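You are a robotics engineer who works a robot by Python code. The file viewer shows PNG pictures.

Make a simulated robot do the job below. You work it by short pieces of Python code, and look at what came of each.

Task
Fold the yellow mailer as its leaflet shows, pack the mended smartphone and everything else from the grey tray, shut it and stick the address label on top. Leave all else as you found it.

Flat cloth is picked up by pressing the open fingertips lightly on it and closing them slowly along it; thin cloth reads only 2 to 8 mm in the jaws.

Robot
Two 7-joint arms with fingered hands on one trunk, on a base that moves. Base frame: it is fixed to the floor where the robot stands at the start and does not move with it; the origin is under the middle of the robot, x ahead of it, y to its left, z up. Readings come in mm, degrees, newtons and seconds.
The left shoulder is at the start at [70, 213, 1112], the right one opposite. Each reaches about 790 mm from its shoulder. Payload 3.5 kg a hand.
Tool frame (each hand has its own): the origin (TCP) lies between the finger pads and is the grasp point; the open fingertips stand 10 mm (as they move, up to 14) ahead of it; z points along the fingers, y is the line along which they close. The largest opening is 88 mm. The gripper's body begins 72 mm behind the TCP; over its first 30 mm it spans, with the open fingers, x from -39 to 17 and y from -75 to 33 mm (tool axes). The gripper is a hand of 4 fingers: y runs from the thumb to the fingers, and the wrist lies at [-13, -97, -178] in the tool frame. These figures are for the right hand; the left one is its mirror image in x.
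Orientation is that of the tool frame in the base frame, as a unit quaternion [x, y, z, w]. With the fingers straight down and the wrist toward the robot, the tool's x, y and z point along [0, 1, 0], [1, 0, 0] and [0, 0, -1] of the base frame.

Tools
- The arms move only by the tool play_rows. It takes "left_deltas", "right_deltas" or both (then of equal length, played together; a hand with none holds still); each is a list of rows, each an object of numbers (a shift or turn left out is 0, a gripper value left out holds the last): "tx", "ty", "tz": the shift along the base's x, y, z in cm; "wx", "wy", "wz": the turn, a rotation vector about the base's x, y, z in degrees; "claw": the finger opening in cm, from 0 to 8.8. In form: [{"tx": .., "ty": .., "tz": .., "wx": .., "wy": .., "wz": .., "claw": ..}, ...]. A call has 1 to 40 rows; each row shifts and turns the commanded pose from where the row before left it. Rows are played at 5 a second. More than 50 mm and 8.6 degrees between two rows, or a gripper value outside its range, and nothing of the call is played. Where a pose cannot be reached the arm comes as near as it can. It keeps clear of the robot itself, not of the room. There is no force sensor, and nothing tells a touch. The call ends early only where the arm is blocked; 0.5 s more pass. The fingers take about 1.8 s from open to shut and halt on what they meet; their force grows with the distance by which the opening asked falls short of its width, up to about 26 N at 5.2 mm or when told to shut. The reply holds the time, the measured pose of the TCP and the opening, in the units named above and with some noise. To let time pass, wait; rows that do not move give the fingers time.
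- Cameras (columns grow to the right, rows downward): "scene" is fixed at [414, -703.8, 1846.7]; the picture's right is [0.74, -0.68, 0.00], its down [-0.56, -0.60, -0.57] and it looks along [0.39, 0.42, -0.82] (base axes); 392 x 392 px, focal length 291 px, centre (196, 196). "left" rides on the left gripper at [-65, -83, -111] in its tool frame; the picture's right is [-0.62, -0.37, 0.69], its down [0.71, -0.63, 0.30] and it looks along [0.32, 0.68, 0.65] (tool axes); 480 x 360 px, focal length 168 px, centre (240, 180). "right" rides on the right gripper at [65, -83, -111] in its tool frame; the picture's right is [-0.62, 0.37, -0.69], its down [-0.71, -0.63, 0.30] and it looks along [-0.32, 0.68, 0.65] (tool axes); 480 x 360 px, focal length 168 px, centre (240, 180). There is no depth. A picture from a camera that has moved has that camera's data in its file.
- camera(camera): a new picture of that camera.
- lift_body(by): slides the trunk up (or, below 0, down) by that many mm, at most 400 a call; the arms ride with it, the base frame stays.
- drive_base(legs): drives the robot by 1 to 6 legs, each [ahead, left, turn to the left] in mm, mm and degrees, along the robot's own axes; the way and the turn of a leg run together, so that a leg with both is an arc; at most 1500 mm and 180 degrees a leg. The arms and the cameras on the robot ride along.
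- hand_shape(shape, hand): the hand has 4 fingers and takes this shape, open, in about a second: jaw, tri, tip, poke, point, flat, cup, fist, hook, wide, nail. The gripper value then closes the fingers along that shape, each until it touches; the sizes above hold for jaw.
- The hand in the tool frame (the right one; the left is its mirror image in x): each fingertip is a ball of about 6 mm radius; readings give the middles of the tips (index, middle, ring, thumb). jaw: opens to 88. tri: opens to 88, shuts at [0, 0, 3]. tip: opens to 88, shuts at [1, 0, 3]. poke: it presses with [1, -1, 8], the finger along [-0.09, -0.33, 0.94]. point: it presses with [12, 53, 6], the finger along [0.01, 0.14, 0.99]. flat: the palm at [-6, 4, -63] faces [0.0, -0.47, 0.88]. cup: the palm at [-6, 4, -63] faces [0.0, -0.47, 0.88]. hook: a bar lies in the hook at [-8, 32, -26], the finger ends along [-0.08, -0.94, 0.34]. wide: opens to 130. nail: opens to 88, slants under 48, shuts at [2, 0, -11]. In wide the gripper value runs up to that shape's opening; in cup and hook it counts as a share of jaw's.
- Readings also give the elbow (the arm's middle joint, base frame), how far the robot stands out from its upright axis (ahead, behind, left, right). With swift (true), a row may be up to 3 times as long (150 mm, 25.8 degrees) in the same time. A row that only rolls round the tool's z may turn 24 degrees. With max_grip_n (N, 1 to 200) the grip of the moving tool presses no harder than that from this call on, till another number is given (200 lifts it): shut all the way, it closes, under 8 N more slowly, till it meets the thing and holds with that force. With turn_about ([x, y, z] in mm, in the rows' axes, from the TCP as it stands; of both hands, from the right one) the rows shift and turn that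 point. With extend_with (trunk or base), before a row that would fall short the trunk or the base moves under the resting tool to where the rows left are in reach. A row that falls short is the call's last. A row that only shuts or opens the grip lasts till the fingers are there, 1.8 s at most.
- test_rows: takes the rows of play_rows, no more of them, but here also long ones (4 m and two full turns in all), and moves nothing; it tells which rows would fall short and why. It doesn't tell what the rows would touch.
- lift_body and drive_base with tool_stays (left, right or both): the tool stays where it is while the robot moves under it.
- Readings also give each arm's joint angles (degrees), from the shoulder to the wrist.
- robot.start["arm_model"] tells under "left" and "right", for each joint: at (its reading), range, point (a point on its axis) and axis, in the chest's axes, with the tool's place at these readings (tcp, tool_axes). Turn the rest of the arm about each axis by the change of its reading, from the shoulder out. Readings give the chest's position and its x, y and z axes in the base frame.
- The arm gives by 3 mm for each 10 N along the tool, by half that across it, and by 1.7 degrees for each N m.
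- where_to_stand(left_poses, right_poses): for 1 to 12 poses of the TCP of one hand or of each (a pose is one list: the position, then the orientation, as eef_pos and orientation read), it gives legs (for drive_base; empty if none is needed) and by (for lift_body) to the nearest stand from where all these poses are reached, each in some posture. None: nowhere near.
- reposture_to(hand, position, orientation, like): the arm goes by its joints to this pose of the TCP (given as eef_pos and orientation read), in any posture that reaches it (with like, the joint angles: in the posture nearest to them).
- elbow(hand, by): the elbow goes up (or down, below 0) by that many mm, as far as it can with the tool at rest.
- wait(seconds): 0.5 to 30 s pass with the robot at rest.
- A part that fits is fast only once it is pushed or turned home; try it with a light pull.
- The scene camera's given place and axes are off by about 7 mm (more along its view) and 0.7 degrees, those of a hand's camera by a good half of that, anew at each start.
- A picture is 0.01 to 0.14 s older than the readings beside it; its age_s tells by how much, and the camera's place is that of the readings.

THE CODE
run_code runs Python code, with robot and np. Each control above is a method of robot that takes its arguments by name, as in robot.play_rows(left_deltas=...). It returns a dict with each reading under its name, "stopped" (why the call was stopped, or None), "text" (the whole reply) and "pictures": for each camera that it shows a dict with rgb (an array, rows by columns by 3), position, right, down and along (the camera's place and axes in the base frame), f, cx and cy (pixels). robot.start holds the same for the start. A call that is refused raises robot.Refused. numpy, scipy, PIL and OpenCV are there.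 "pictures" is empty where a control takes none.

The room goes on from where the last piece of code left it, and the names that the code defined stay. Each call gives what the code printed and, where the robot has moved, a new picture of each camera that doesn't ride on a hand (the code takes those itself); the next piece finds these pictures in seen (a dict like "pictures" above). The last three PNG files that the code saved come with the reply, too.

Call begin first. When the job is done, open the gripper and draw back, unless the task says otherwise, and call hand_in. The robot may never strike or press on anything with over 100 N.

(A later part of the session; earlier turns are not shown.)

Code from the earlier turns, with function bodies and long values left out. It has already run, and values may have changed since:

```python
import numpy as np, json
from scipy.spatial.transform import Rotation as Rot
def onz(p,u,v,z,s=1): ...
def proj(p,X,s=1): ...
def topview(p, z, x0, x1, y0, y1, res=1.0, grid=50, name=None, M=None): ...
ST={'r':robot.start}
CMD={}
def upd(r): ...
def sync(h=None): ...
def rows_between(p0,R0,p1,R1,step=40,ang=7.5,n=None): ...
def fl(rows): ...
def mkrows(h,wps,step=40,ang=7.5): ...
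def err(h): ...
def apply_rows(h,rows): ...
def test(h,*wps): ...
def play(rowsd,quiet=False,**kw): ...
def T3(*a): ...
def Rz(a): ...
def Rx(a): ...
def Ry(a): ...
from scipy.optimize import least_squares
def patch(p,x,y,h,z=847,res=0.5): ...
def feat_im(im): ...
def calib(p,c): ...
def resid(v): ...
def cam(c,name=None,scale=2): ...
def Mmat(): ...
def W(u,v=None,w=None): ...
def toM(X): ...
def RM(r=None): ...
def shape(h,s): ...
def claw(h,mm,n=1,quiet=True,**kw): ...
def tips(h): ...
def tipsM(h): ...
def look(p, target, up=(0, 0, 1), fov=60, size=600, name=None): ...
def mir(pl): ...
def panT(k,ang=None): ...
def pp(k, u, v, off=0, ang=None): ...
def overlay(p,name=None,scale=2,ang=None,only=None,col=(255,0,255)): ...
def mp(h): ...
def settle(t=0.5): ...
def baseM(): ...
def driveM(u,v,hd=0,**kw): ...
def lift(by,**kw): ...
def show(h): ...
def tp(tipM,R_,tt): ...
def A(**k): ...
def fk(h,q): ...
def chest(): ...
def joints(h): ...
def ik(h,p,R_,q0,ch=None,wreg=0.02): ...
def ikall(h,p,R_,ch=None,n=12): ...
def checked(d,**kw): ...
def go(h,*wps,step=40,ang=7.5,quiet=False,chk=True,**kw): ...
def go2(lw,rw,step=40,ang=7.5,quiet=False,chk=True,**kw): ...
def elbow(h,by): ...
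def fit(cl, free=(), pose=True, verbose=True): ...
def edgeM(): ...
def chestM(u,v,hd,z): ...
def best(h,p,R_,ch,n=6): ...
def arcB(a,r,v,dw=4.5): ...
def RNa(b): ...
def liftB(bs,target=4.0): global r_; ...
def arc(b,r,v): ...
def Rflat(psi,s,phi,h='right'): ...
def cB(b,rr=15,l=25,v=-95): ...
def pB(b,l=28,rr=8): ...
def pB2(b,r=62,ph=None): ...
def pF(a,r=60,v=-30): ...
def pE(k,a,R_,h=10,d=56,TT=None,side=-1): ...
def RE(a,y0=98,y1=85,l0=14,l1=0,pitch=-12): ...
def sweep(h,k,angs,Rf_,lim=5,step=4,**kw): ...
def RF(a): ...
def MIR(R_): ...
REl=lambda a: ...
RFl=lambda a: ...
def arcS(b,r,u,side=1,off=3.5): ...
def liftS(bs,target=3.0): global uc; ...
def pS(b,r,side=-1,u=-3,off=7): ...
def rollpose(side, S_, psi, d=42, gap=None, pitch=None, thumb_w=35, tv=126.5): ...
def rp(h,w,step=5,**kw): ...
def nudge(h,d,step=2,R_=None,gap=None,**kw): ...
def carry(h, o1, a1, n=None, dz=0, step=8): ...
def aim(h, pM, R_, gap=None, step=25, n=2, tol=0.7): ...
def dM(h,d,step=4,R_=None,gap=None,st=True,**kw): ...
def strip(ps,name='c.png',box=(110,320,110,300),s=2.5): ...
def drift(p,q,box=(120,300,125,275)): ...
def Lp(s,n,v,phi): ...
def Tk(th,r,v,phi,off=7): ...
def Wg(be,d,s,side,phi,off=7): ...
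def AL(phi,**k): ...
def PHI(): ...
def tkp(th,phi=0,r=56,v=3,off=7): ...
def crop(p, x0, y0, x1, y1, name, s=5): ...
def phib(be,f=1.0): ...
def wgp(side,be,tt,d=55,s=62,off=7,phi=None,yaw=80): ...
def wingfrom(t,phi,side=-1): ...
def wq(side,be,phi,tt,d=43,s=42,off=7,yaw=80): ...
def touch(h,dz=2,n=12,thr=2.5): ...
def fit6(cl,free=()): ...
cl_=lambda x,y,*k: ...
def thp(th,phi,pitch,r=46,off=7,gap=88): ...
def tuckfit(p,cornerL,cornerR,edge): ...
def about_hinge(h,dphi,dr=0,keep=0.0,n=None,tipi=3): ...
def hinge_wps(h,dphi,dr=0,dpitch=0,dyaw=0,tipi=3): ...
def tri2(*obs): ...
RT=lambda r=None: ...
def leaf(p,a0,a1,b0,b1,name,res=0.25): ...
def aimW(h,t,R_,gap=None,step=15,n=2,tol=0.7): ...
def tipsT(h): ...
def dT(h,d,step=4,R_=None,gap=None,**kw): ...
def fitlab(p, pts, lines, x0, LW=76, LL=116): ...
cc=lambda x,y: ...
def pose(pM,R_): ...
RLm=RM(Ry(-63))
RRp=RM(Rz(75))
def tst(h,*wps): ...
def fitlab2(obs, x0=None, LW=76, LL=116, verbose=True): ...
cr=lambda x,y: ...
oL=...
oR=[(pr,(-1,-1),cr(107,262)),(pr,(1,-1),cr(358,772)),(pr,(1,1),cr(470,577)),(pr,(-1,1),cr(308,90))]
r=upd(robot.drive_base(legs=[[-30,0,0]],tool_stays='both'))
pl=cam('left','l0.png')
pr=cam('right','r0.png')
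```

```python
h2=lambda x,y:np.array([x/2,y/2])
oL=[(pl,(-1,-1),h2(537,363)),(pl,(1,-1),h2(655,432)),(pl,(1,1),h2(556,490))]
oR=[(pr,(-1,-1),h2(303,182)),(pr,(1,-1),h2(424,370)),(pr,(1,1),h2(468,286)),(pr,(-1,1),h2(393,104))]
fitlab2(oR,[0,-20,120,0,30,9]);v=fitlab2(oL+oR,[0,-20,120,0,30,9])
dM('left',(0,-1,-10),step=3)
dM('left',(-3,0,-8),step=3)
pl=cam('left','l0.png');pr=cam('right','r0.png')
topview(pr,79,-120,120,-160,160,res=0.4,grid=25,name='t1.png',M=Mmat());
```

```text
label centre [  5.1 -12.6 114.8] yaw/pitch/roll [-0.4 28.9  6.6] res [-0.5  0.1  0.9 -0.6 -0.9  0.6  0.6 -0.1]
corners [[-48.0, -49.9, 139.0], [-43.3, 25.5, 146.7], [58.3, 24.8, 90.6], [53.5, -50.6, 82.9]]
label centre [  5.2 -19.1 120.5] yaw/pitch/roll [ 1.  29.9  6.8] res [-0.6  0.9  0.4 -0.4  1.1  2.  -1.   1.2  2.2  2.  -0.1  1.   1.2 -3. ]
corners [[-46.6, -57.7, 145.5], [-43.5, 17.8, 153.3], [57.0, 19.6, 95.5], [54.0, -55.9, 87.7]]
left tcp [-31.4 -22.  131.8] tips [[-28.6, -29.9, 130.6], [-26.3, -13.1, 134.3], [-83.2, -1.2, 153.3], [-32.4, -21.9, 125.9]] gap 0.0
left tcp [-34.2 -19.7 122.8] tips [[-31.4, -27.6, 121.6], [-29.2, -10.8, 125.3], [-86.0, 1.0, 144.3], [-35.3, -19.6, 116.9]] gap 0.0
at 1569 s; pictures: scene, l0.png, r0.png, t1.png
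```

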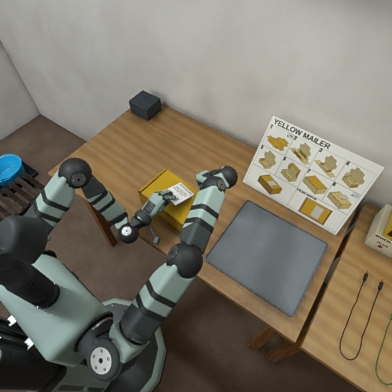

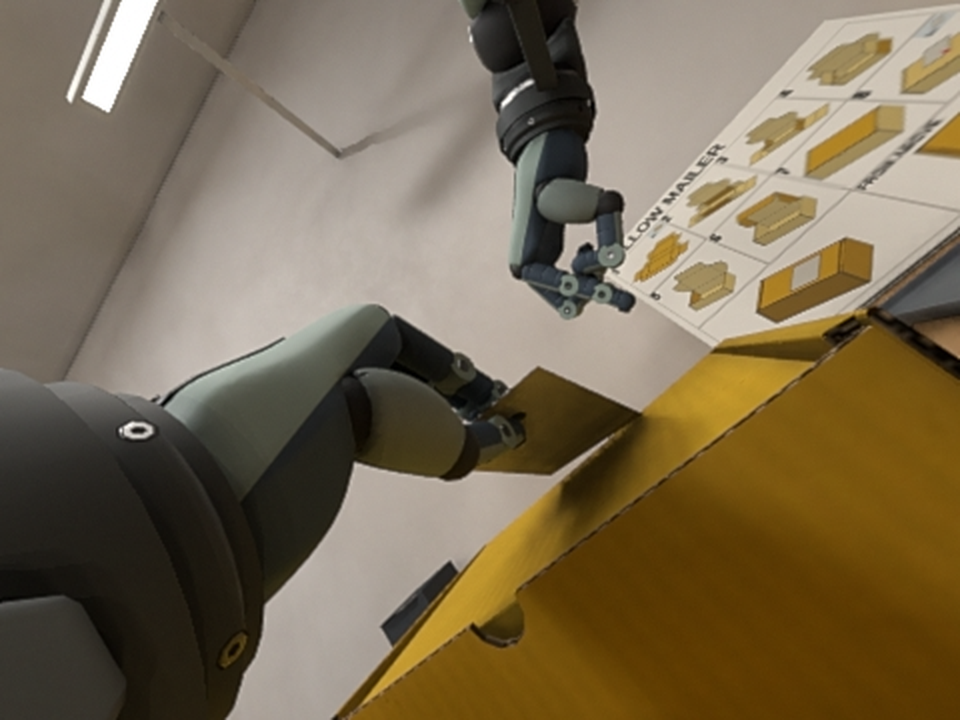

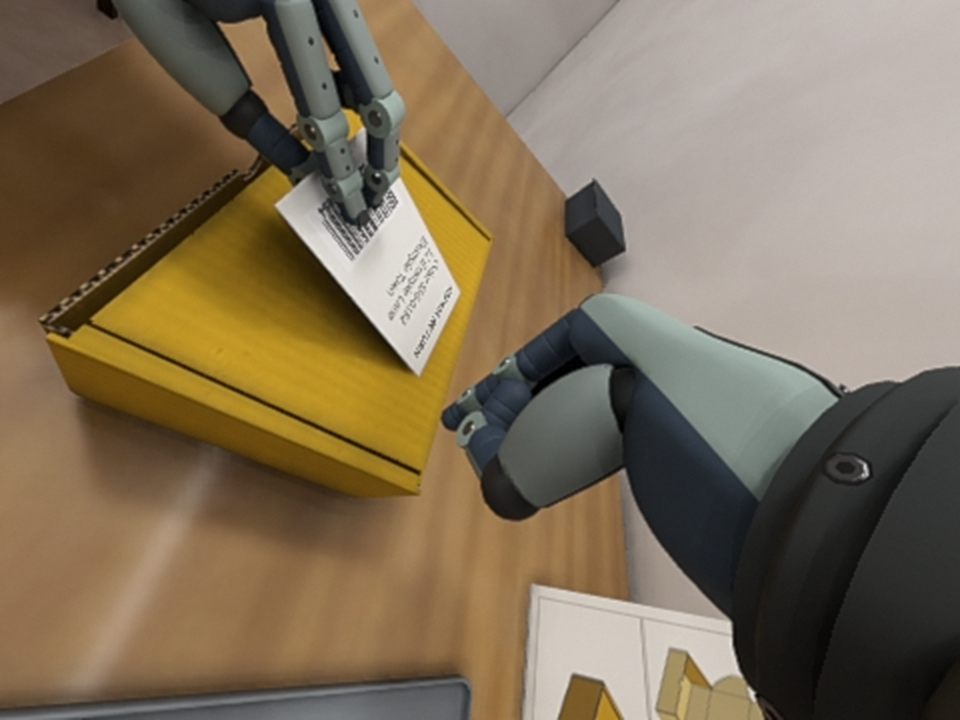

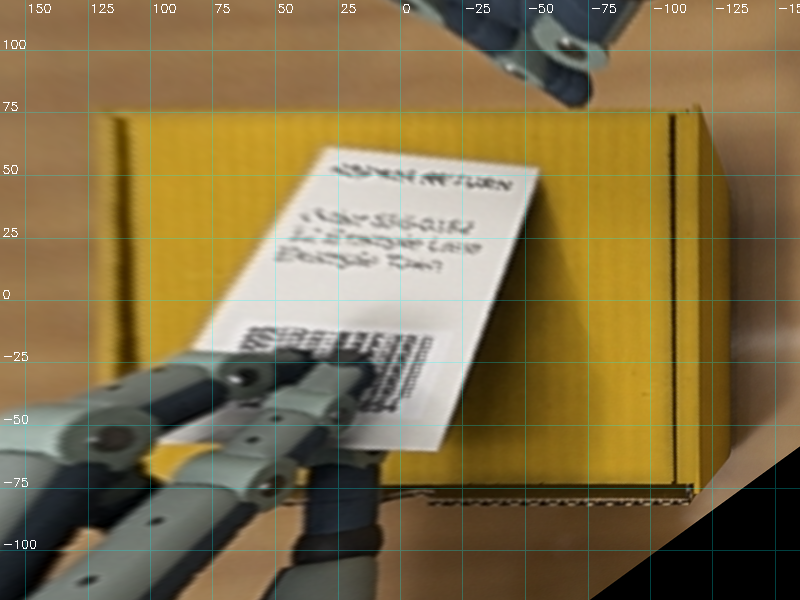

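```python
RL2=RM(Rx(-4)*Ry(-63))
dM('left',(-1,-2,-8),step=3,R_=RL2)
dM('left',(-3,0,-10),step=3)
pl=cam('left');crop(pl,400,280,700,540,'c1.png',6);pr=cam('right','r0.png')
topview(pr,79,-120,120,-160,160,res=0.4,grid=25,name='t1.png',M=Mmat());
```

```text
left tcp [-34.9 -22.7 114.5] tips [[-32.1, -30.6, 113.9], [-29.9, -13.6, 116.4], [-86.8, -0.6, 134.4], [-35.9, -23.0, 108.7]] gap 0.0
left tcp [-37.8 -22.2 106.3] tips [[-34.7, -29.5, 107.7], [-32.8, -13.1, 108.2], [-89.8, -0.1, 126.2], [-38.9, -22.5, 100.5]] gap 0.0
at 1572 s; pictures: scene, c1.png, r0.png, t1.png
```

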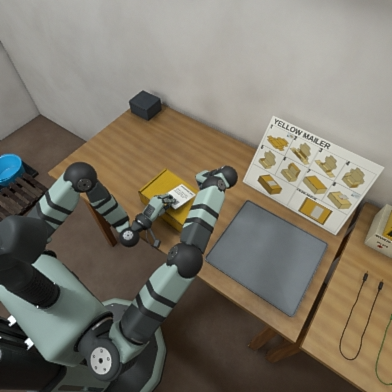

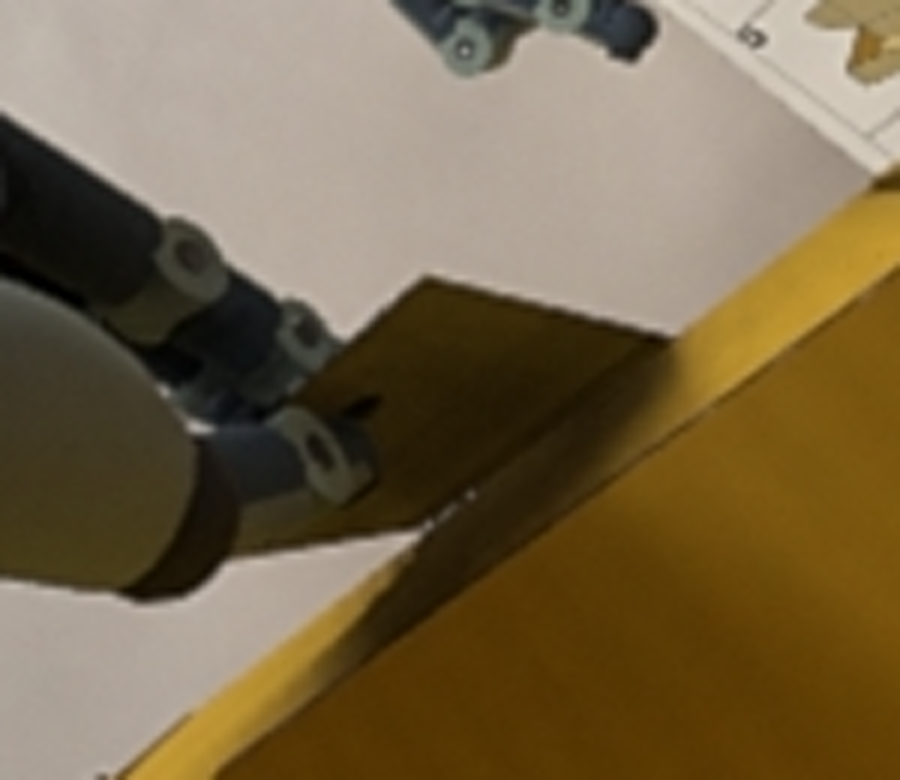

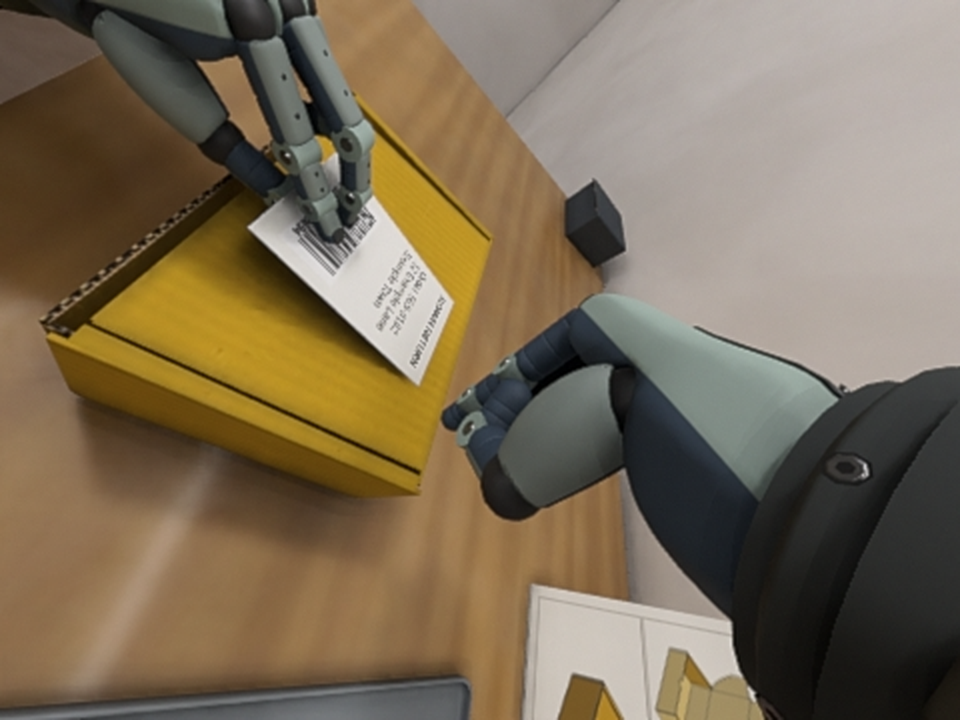

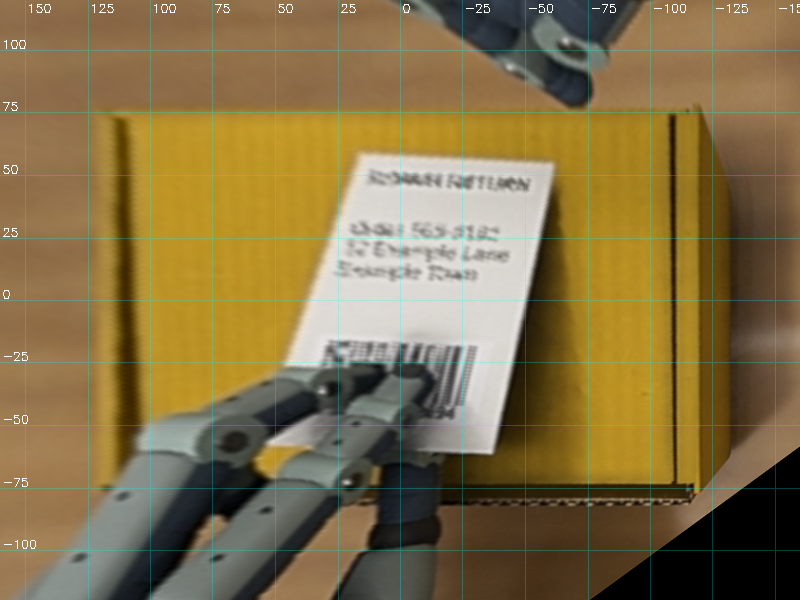

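```python
crop(pr,220,120,500,400,'c2.png',6)
oR=[(pr,(-1,-1),h2(248,227)),(pr,(1,-1),h2(418,385)),(pr,(1,1),h2(453,301)),(pr,(-1,1),h2(335,153))]
oL=[(pl,(-1,-1),cc(427,275)),(pl,(1,-1),cc(676,341)),(pl,(1,1),cc(418,525))]
fitlab2(oR,[0,-20,95,0,15,0]);v=fitlab2(oL+oR,[0,-20,95,0,15,0])
for x,y in [(418,385),(453,301),(418,475),(90,322),(487,238)]: print(toM(onz(pr,x,y,841+78.5,2)).round(1))
```

```text
label centre [  1.1 -18.   89.3] yaw/pitch/roll [-2.2 13.3  0.7] res [-0.2  0.2  0.3 -0.6 -0.2  0.7  0.2 -0.2]
corners [[-56.8, -53.9, 102.2], [-53.7, 22.1, 103.0], [59.1, 17.8, 76.4], [56.0, -58.1, 75.6]]
label centre [  1.5 -22.2  94. ] yaw/pitch/roll [-1.7 13.7  0.7] res [-0.6  0.3  0.1 -0.1  0.1  1.9 -1.2  0.7  1.7  1.3  1.   1.2  0.3 -1.6]
corners [[-56.0, -58.6, 107.3], [-53.6, 17.4, 108.1], [59.0, 14.1, 80.6], [56.6, -61.8, 79.8]]
[ 54.5 -60.8  78.5]
[57.9 17.  78.5]
[  73.6 -110.    78.5]
[ -72.9 -109.1   78.5]
[ 69.5 112.1  78.5]
at 1572 s; pictures: c2.png
```

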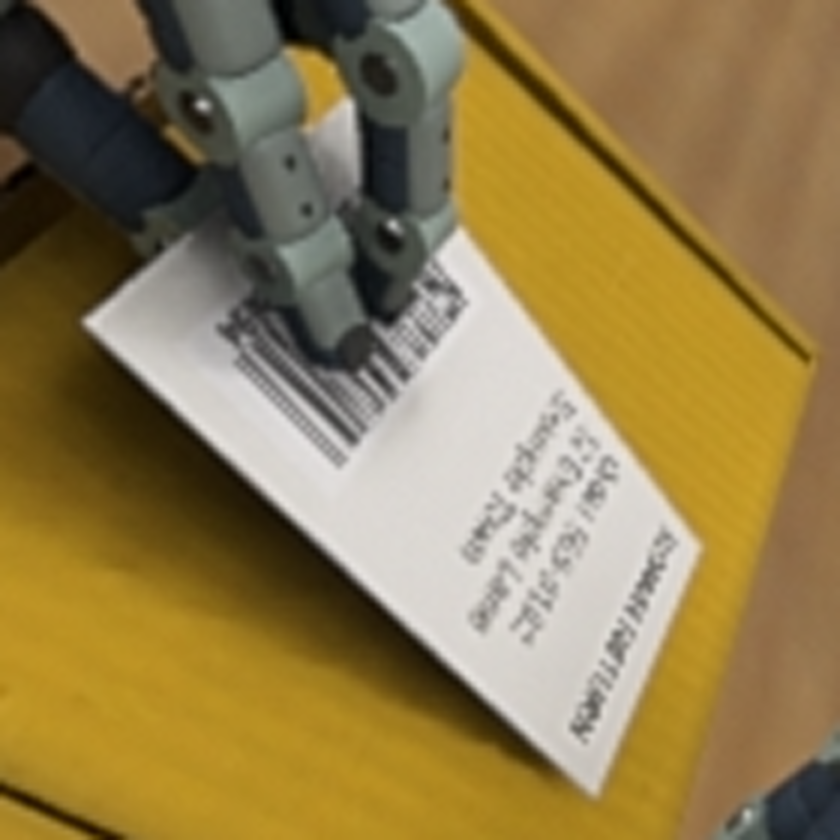

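```python
RL3=RM(Rz(2)*Rx(-4)*Ry(-63))
dM('left',(-2,0,-7),step=2,R_=RL3)
dM('left',(-1,0,-5),step=2)
print(err('left'))
pl=cam('left');crop(pl,400,280,700,540,'c1.png',6);pr=cam('right');crop(pr,200,140,480,420,'c2.png',6)
topview(pr,79,-120,120,-160,160,res=0.4,grid=25,name='t1.png',M=Mmat());
```

```text
left tcp [-40.8 -23.6  99.7] tips [[-37.5, -30.9, 101.1], [-36.1, -14.4, 101.5], [-93.4, -3.1, 119.6], [-41.7, -24.5, 92.8]] gap 0.0
left tcp [-40.4 -24.6  93.3] tips [[-37.0, -31.8, 94.7], [-35.7, -18.1, 95.2], [-92.9, -4.0, 113.1], [-41.2, -25.4, 86.4]] gap 0.0
(array([ 0.6, -1.2, -0.6]), array([-0.1, -0.2, -0.1]))
at 1575 s; pictures: scene, c1.png, c2.png, t1.png
```

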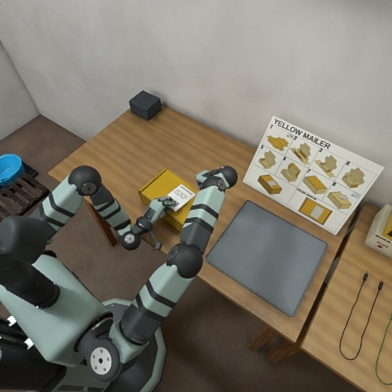

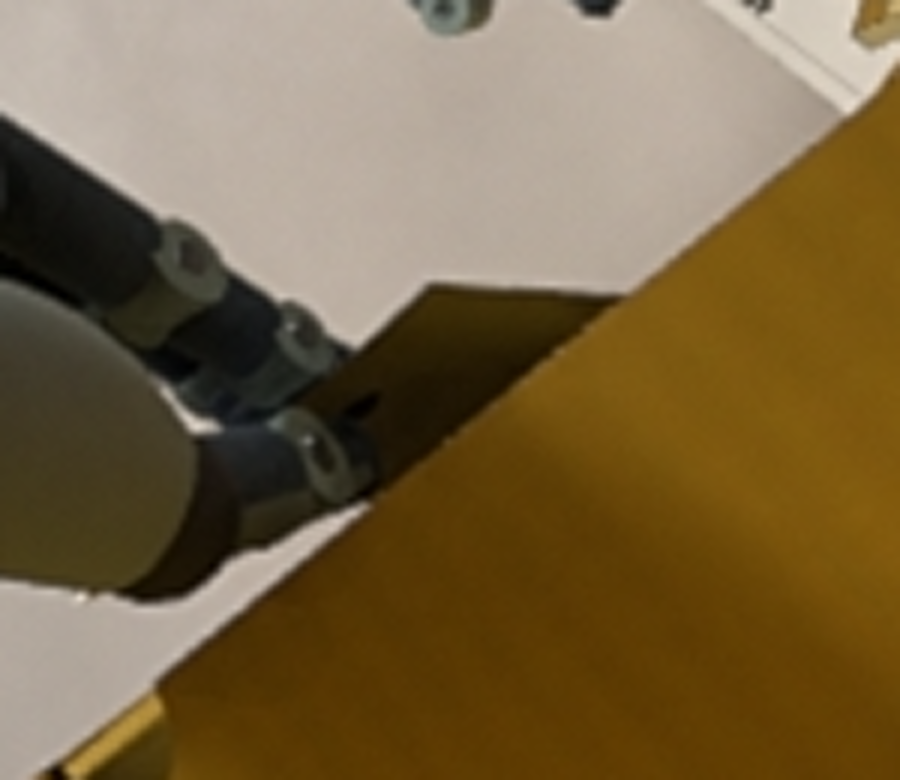

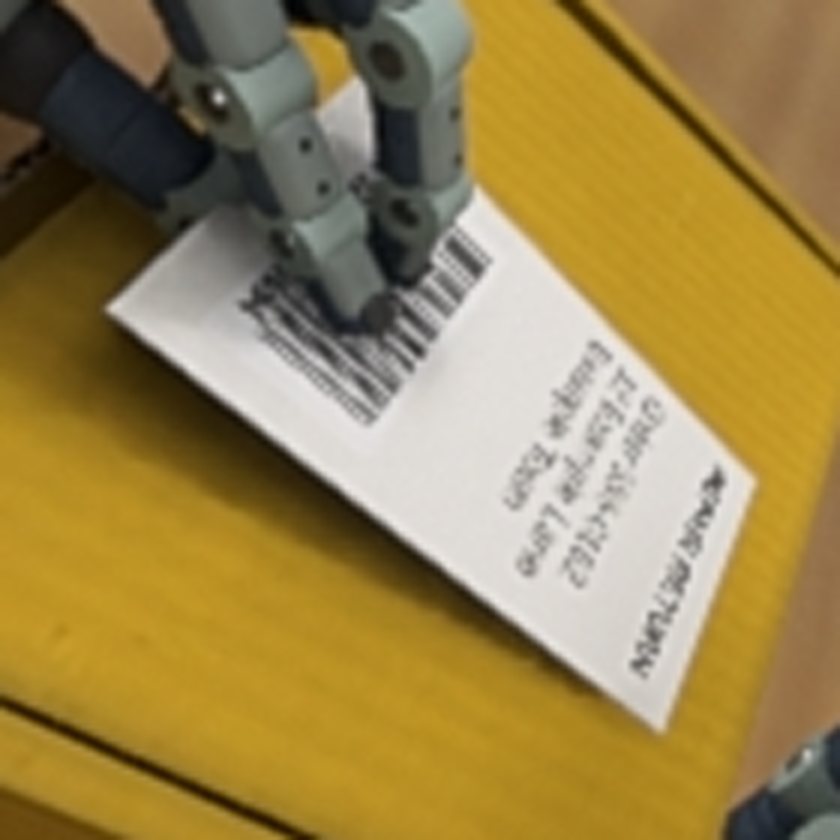

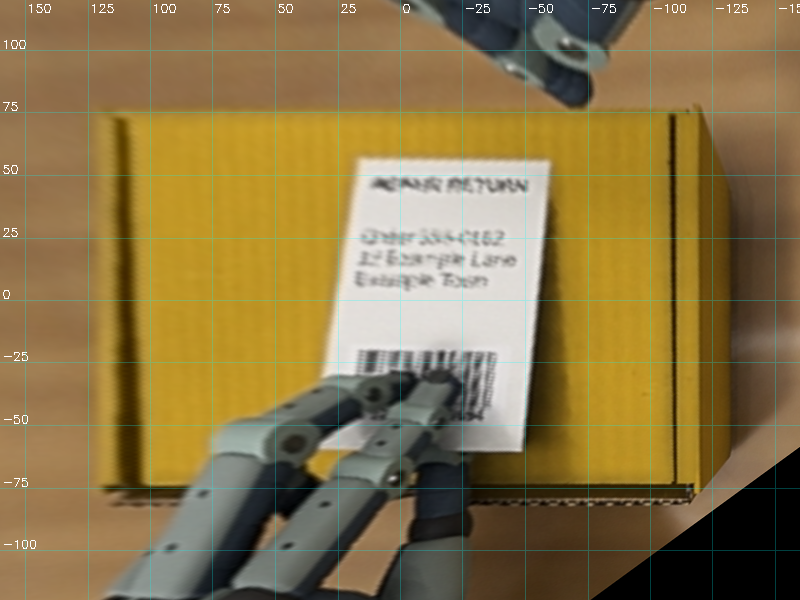

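```python
go('right',(W(51,-20,125),RRp),step=15,quiet=True)
aim('right',(51,-20,94),RRp,step=8)
for i in range(4):
    dM('right',(0,0,-2),step=2);print('  err',err('right')[0])
pl=cam('left');crop(pl,400,280,700,540,'c1.png',6);pr=cam('right','r0.png');crop(pr,360,330,560,510,'c2.png',8)
```

```text
right tcpM [ 51.3 -20.8  94.3] cmdM [ 51.6 -23.   94.6] tipsM [[47.4, -22.4, 93.5], [58.2, -25.8, 132.4], [69.8, -31.7, 140.2], [46.1, -21.5, 128.5]]
right tcp [ 49.6 -21.2  92.1] tips [[45.7, -22.8, 91.3], [56.5, -26.2, 130.2], [68.1, -32.1, 138.0], [44.4, -21.9, 126.3]] gap 0.2
  err [-2.1  1.6 -0.5]
right tcp [ 51.  -19.9  90.5] tips [[47.1, -21.4, 89.7], [57.9, -24.8, 128.6], [69.5, -30.8, 136.4], [45.8, -20.6, 124.7]] gap 0.2
  err [-0.9  3.1 -0.1]
right tcp [ 49.8 -21.1  88.5] tips [[45.9, -22.7, 87.7], [56.7, -26.1, 126.6], [68.3, -32.1, 134.4], [44.6, -21.8, 122.7]] gap 0.2
  err [-1.9  1.7 -0.1]
right tcp [ 49.5 -21.2  88.4] tips [[47.1, -23.5, 87.1], [56.4, -26.2, 126.5], [68.0, -32.2, 134.3], [44.3, -22.0, 122.6]] gap 0.2
  err [-2.2  1.6  1.8]
at 1585 s; pictures: scene, c1.png, r0.png, c2.png
```

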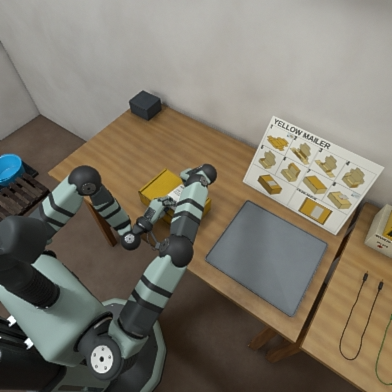

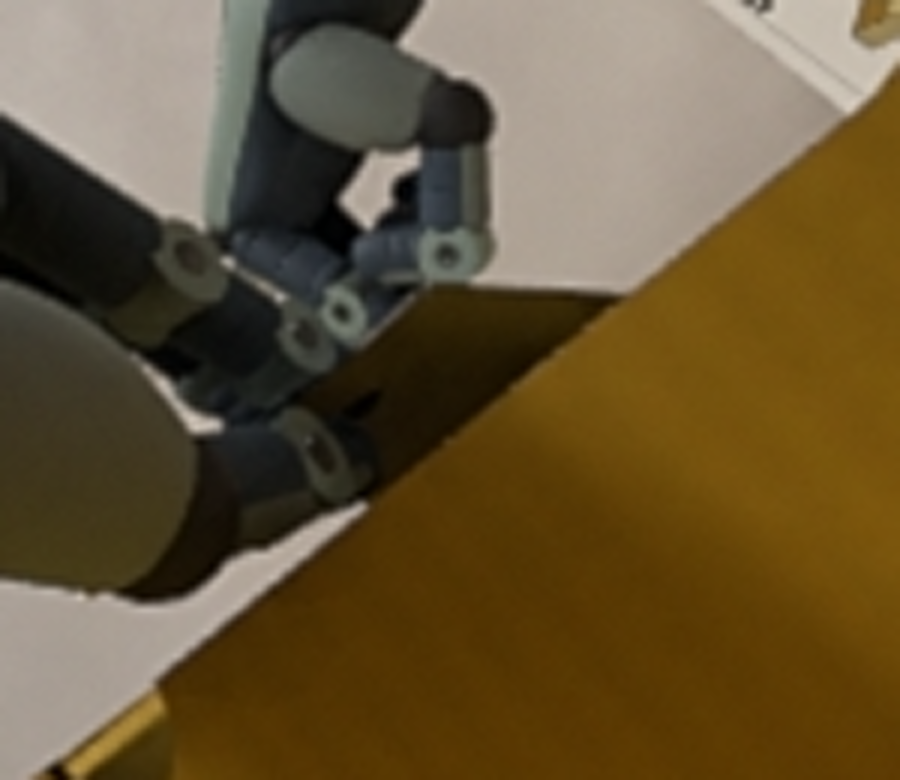

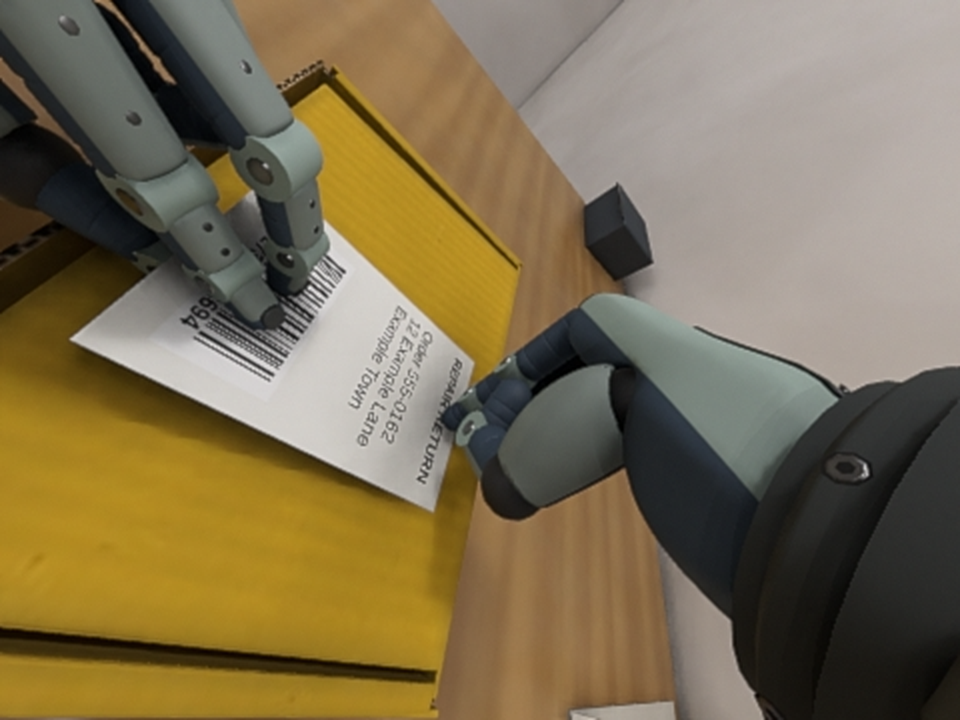

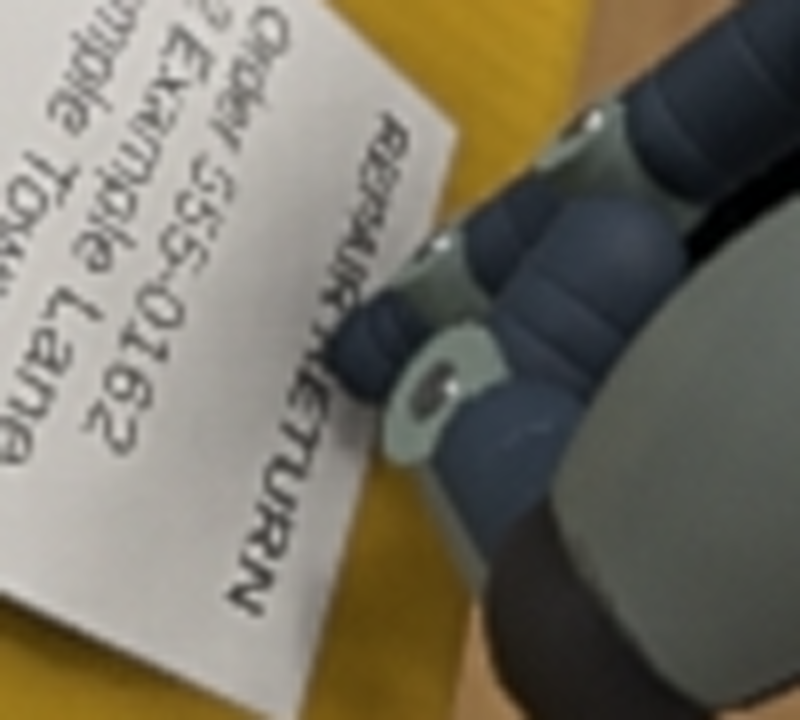

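```python
dM('right',(0,0,-1.5),step=2);print('  err',err('right')[0])
play({'left':[{'tz':0.3,'claw':1.2},{'tz':0.3},{'tz':0.0},{'tz':0.0}]},quiet=True);settle();show('left');print(err('left'),ST['r']['left_finger_gap'])
pl=cam('left');crop(pl,400,280,700,540,'c1.png',6);pr=cam('right','r0.png')
topview(pr,79,-120,120,-160,160,res=0.4,grid=25,name='t1.png',M=Mmat());
```

```text
right tcp [ 50.2 -21.4  88.6] tips [[47.6, -22.3, 86.4], [57.0, -26.5, 126.7], [68.6, -32.5, 134.5], [44.9, -22.2, 122.8]] gap 0.2
  err [-1.5  1.5  3.5]
left tcpM [-39.7 -23.   99.1] cmdM [-40.8 -23.4  99.9] tipsM [[-31.4, -28.5, 108.6], [-31.6, -14.8, 108.4], [-84.8, -2.7, 113.5], [-45.2, -24.1, 83.1]]
(array([ 1. ,  0.5, -0.8]), array([-0.1,  0.1, -0. ])) 17.3
at 1588 s; pictures: scene, c1.png, r0.png, t1.png
```

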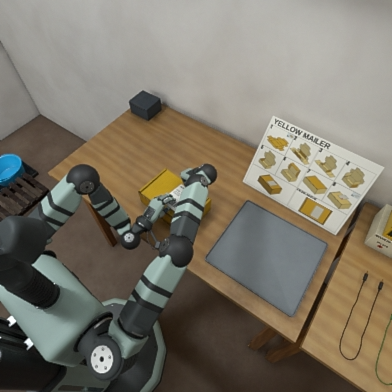

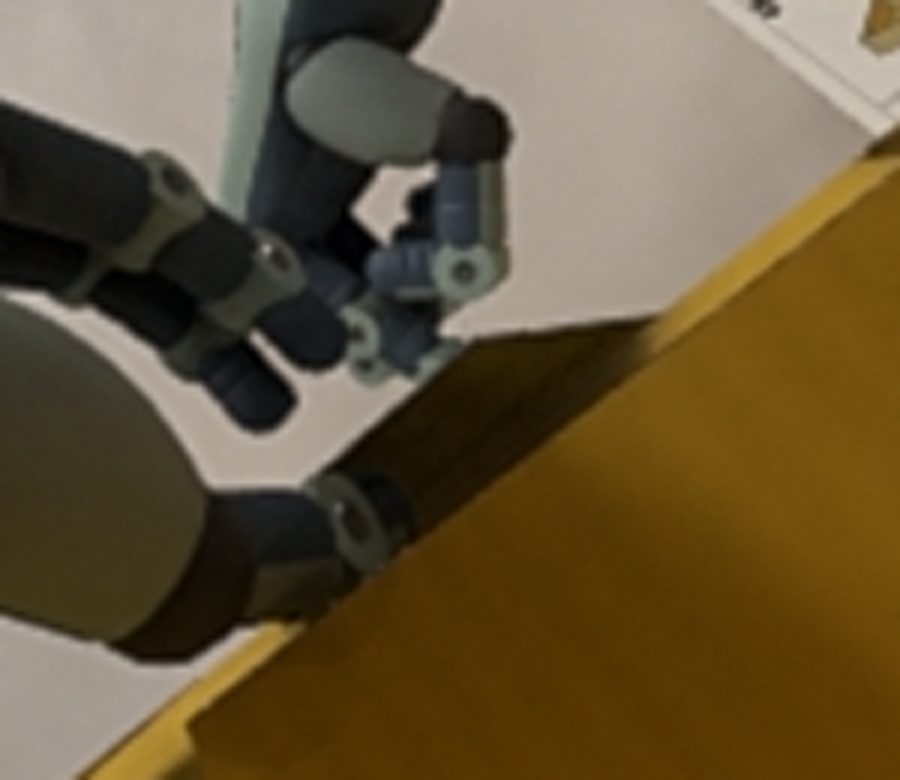

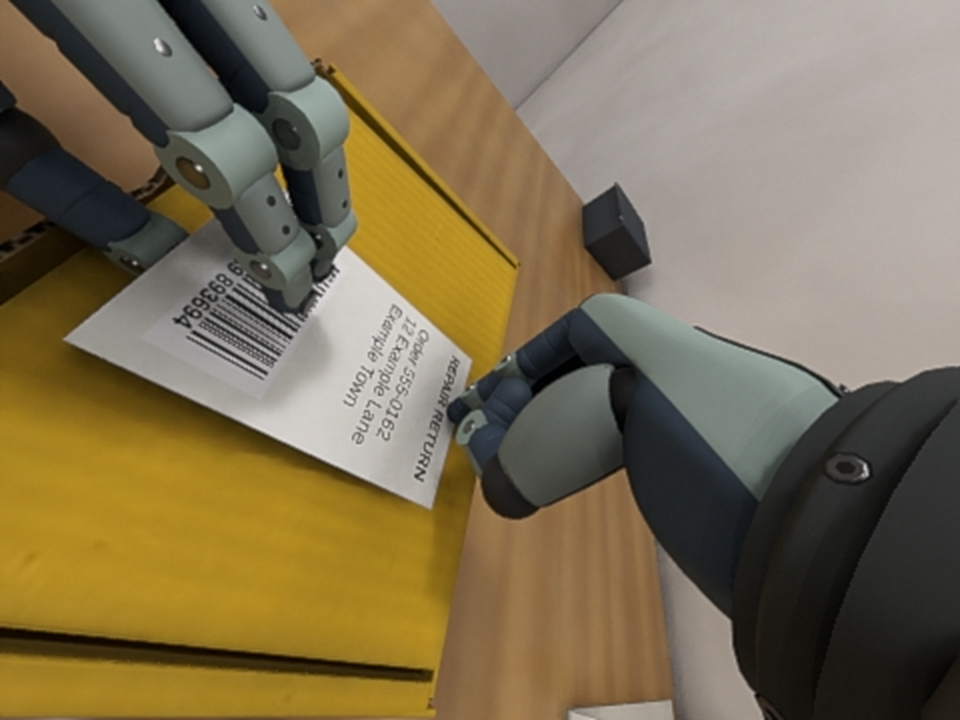

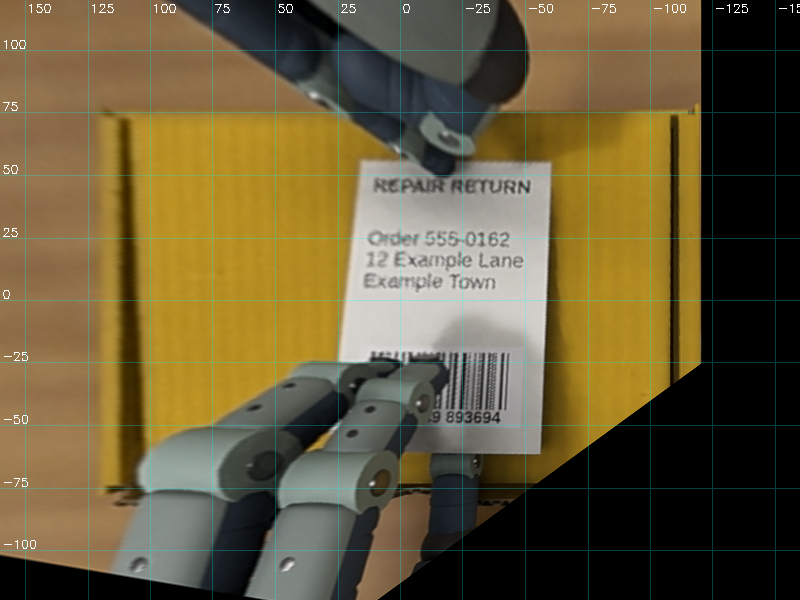

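```python
dM('left',(-2,0,2),step=2)
dM('left',(-10,0,0),step=2)
pr=cam('right');crop(pr,0,120,520,560,'c1.png',3)
dM('left',(-12,0,0),step=1.5)
pr=cam('right','r0.png');print(err('right')[0],err('left')[0])
topview(pr,79,-120,120,-160,160,res=0.4,grid=25,name='t1.png',M=Mmat());
```

```text
left tcp [-43.1 -22.9 101.2] tips [[-34.7, -28.4, 110.7], [-34.9, -14.7, 110.5], [-88.1, -2.6, 115.6], [-47.1, -23.3, 86.6]] gap 14.5
left tcp [-53.1 -23.6 101. ] tips [[-44.8, -29.1, 110.5], [-45.0, -15.4, 110.3], [-98.2, -3.3, 115.4], [-57.1, -24.5, 86.7]] gap 13.7
left tcp [-64.2 -23.4  99.8] tips [[-55.9, -29.0, 109.3], [-56.1, -15.3, 109.1], [-109.2, -3.2, 114.2], [-67.7, -24.4, 87.7]] gap 14.8
[-0.9  2.3  3.2] [ 0.6  0.  -2.1]
at 1595 s; pictures: scene, c1.png, r0.png, t1.png
```

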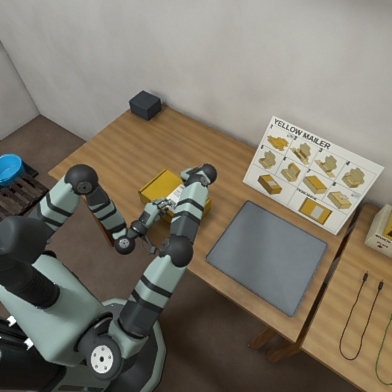

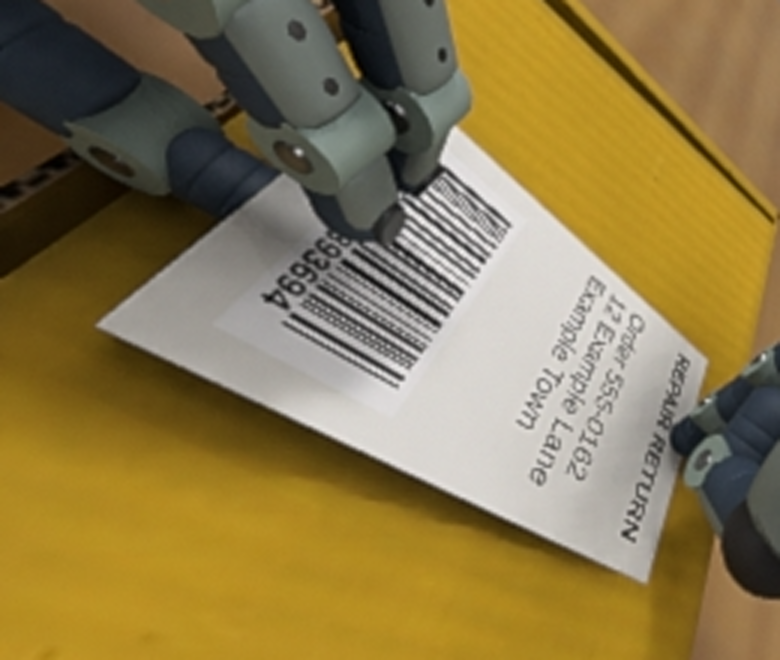

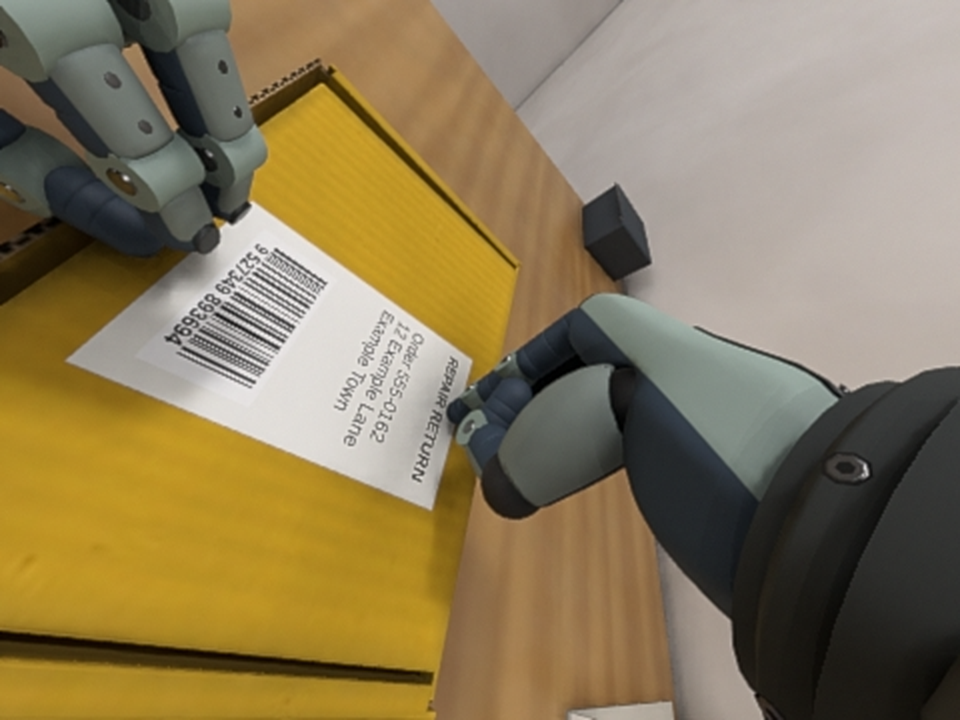

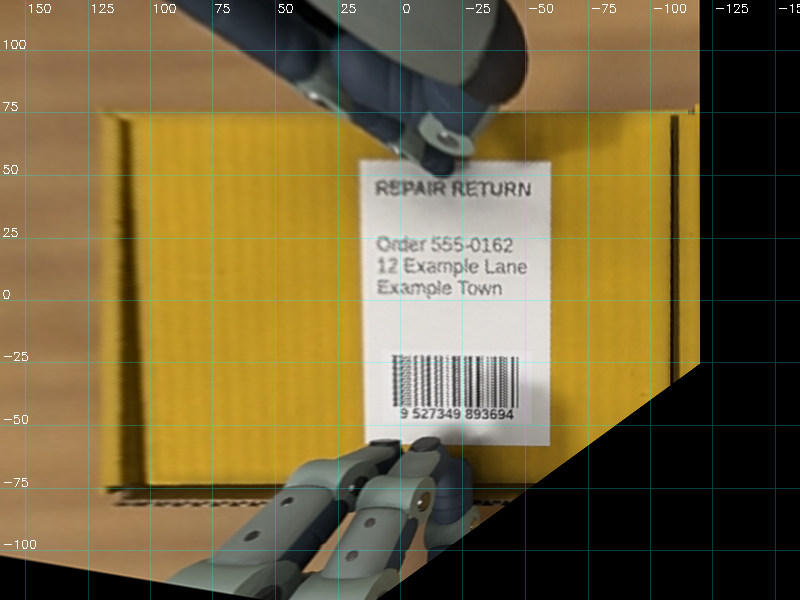

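```python
dM('left',(-14,0,6),step=4)
go('left',(W(-80,-10,135),RM(Ry(-52))),(W(-40,130,190),RM(Rz(-10)*Ry(-30))),step=15,quiet=True);settle();show('left');print(joints('left'))
dM('right',(0,0,14),step=4)
aim('right',(2,-21,94),RRp,step=12)
for i in range(6):
    dM('right',(0,0,-2),step=2);e=err('right')[0];print('  err',e)
    if e[2]>3: break
robot.wait(seconds=1.0)
pl=cam('left','l0.png');pr=cam('right','r0.png')
```

```text
left tcp [-78.5 -23.6 108. ] tips [[-70.2, -29.1, 117.5], [-70.4, -15.4, 117.3], [-123.5, -3.3, 122.4], [-82.1, -24.6, 95.9]] gap 14.8
left hand would fall short: row 10, 11, 12, 13, 14 (row 10: joint 3, 7 at its end (1 is at the shoulder); short by 7.0 mm and 1.0 degrees; another posture of the arm reaches the last pose; with extend_with the robot looks for a place from which the rows are in reach)
left fingertips at the last pose, as now bent (base frame): [[741.0, -66.0, 1034.0], [742.0, -52.0, 1034.0], [702.0, -36.0, 1068.0], [720.0, -58.0, 1022.0]]
Traceback (most recent call last):
  File "code242", line 2, in <module>
    go('left',(W(-80,-10,135),RM(Ry(-52))),(W(-40,130,190),RM(Rz(-10)*Ry(-30))),step=15,quiet=True);settle();show('left');print(joints('left'))
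    ~~^^^^^^^^^^^^^^^^^^^^^^^^^^^^^^^^^^^^^^^^^^^^^^^^^^^^^^^^^^^^^^^^^^^^^^^^^^^^^^^^^^^^^^^^^^^^^
  File "code20", line 36, in go
    if chk: checked({h:rows[i:i+40]})
            ~~~~~~~^^^^^^^^^^^^^^^^^^
  File "code20", line 32, in checked
    print(r['text']);raise RuntimeError('not in reach; nothing moved')
                     ^^^^^^^^^^^^^^^^^^^^^^^^^^^^^^^^^^^^^^^^^^^^^^^^^
RuntimeError: not in reach; nothing moved
at 1598 s; pictures: scene
```

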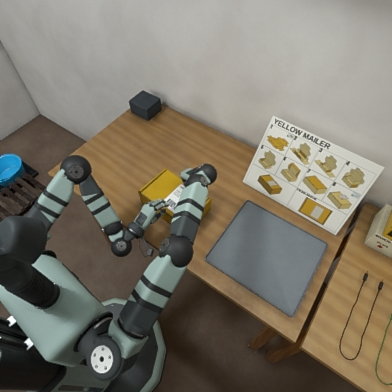

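```python
dM('right',(0,0,14),step=4)
print(joints('left'))
lift(70);show('left');show('right')
for tgt,R_ in [((-20,150,190),RM(Rz(-25)*Ry(-45))),((-20,150,190),RM(Ry(-55))),((0,170,200),RM(Rz(-30)*Ry(-30))),((0,170,170),RM(Rz(-20)*Ry(-55)))]:
    tst('left',(W(*tgt),R_))
tst('right',(W(2,-21,94),RRp),(W(-45,-21,80),RRp))
```

```text
right tcp [ 49.4 -21.2  98.7] tips [[47.0, -21.9, 96.6], [56.3, -26.2, 136.8], [67.9, -32.2, 144.6], [44.2, -22.0, 132.9]] gap 0.2
[121.2   6.6  41.2 131.2 -26.8 115.3 -62.2]
chest [223.9, -300.4, 1085.9] None
left tcpM [-79.6 -23.9 177.7] cmdM [-79.6 -23.9 177.7] tipsM [[-71.2, -29.5, 187.2], [-71.4, -15.8, 187.0], [-124.6, -3.7, 192.1], [-83.1, -24.9, 165.6]]
right tcpM [ 51.4 -21.3 168. ] cmdM [ 51.4 -21.3 168. ] tipsM [[49.0, -22.0, 165.9], [58.3, -26.4, 206.1], [69.9, -32.3, 213.9], [46.2, -22.1, 202.2]]
left left hand would fall short: row 3, 4, 5 (row 3: the arm can't take that pose from this posture; short by 18.0 mm and 3.0 degrees; another posture of the arm reaches the last pose; with extend_with the robot looks for a place from which the rows are in reach)
left fingertips at the last pose, as now bent (base frame): [[755.0, -46.0, 1037.0], [759.0, -33.0, 1037.0], [718.0, -5.0, 1060.0], [740.0, -34.0, 1020.0]]
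left every row is in reach
left fingertips at the last pose, as now bent (base frame): [[757.0, -42.0, 1039.0], [756.0, -28.0, 1039.0], [703.0, -20.0, 1053.0], [742.0, -37.0, 1019.0]]
left every row is in reach
left fingertips at the last pose, as now bent (base frame): [[773.0, -25.0, 1044.0], [778.0, -12.0, 1044.0], [746.0, 17.0, 1078.0], [755.0, -10.0, 1032.0]]
left left hand would fall short: row 6 (row 6: the arm would meet the robot's body; short by 19.0 mm and 2.0 degrees; another posture of the arm reaches the last pose; with extend_with the robot looks for a place from which the rows are in reach)
left fingertips at the last pose, as now bent (base frame): [[772.0, -23.0, 1019.0], [775.0, -9.0, 1019.0], [728.0, 16.0, 1033.0], [759.0, -13.0, 999.0]]
right every row is in reach
right fingertips at the last pose, as now bent (base frame): [[740.0, -210.0, 920.0], [749.0, -214.0, 961.0], [762.0, -219.0, 968.0], [736.0, -212.0, 956.0]]
at 1601 s; pictures: scene
```

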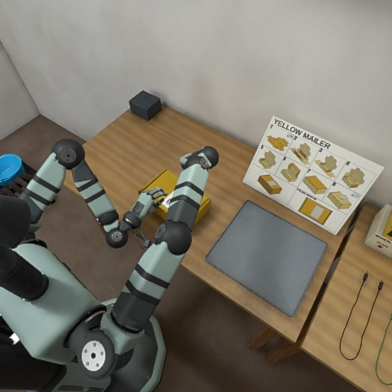

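```python
go('left',(W(0,170,200),RM(Rz(-30)*Ry(-30))),step=25,quiet=True);settle();show('left');print(joints('left'))
def press(u,v,thr=3.0,w0=93,n=8):
    go('right',(W(u+3,v,max(104,mp('right')[2]) if mp('right')[2]<120 else 110),RRp),step=20,quiet=True)
    go('right',(W(u+3,v,w0),RRp),step=8,quiet=True);settle();e0=err('right')[0][2]
    for i in range(n):
        p,R0=CMD['right'];go('right',(p-[0,0,2],R0),quiet=True);settle();e=err('right')[0][2]-e0
        print('   tip',tipsM('right')[0].round(1),'err',round(e,1))
        if e>thr: break
    upd(robot.wait(seconds=1.0))
def unpress():
    p=toM(CMD['right'][0]);go('right',(W(p[0],p[1],104),RRp),step=6,quiet=True);settle()
press(0,-21)
pl=cam('left','l0.png');pr=cam('right','r0.png')
```

```text
left tcpM [  1.  168.7 200.3] cmdM [ -0. 170. 200.] tipsM [[8.0, 157.2, 203.6], [15.4, 168.8, 204.0], [-13.6, 200.9, 237.6], [-7.3, 173.4, 192.1]]
[109.7  69.3  85.9 110.8  35.5   5.1 -75.3]
   tip [  0.3 -21.1  89.7] err -0.7
   tip [ -1.  -21.1  87.9] err -0.5
   tip [ -1.3 -22.2  85.3] err -1.1
   tip [ -1.3 -22.   83.6] err -0.8
   tip [ -1.3 -21.6  83.3] err 0.9
   tip [ -0.6 -21.1  84. ] err 3.0
   tip [ -1.  -22.7  83. ] err 4.3
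at 1618 s; pictures: scene, l0.png, r0.png
```

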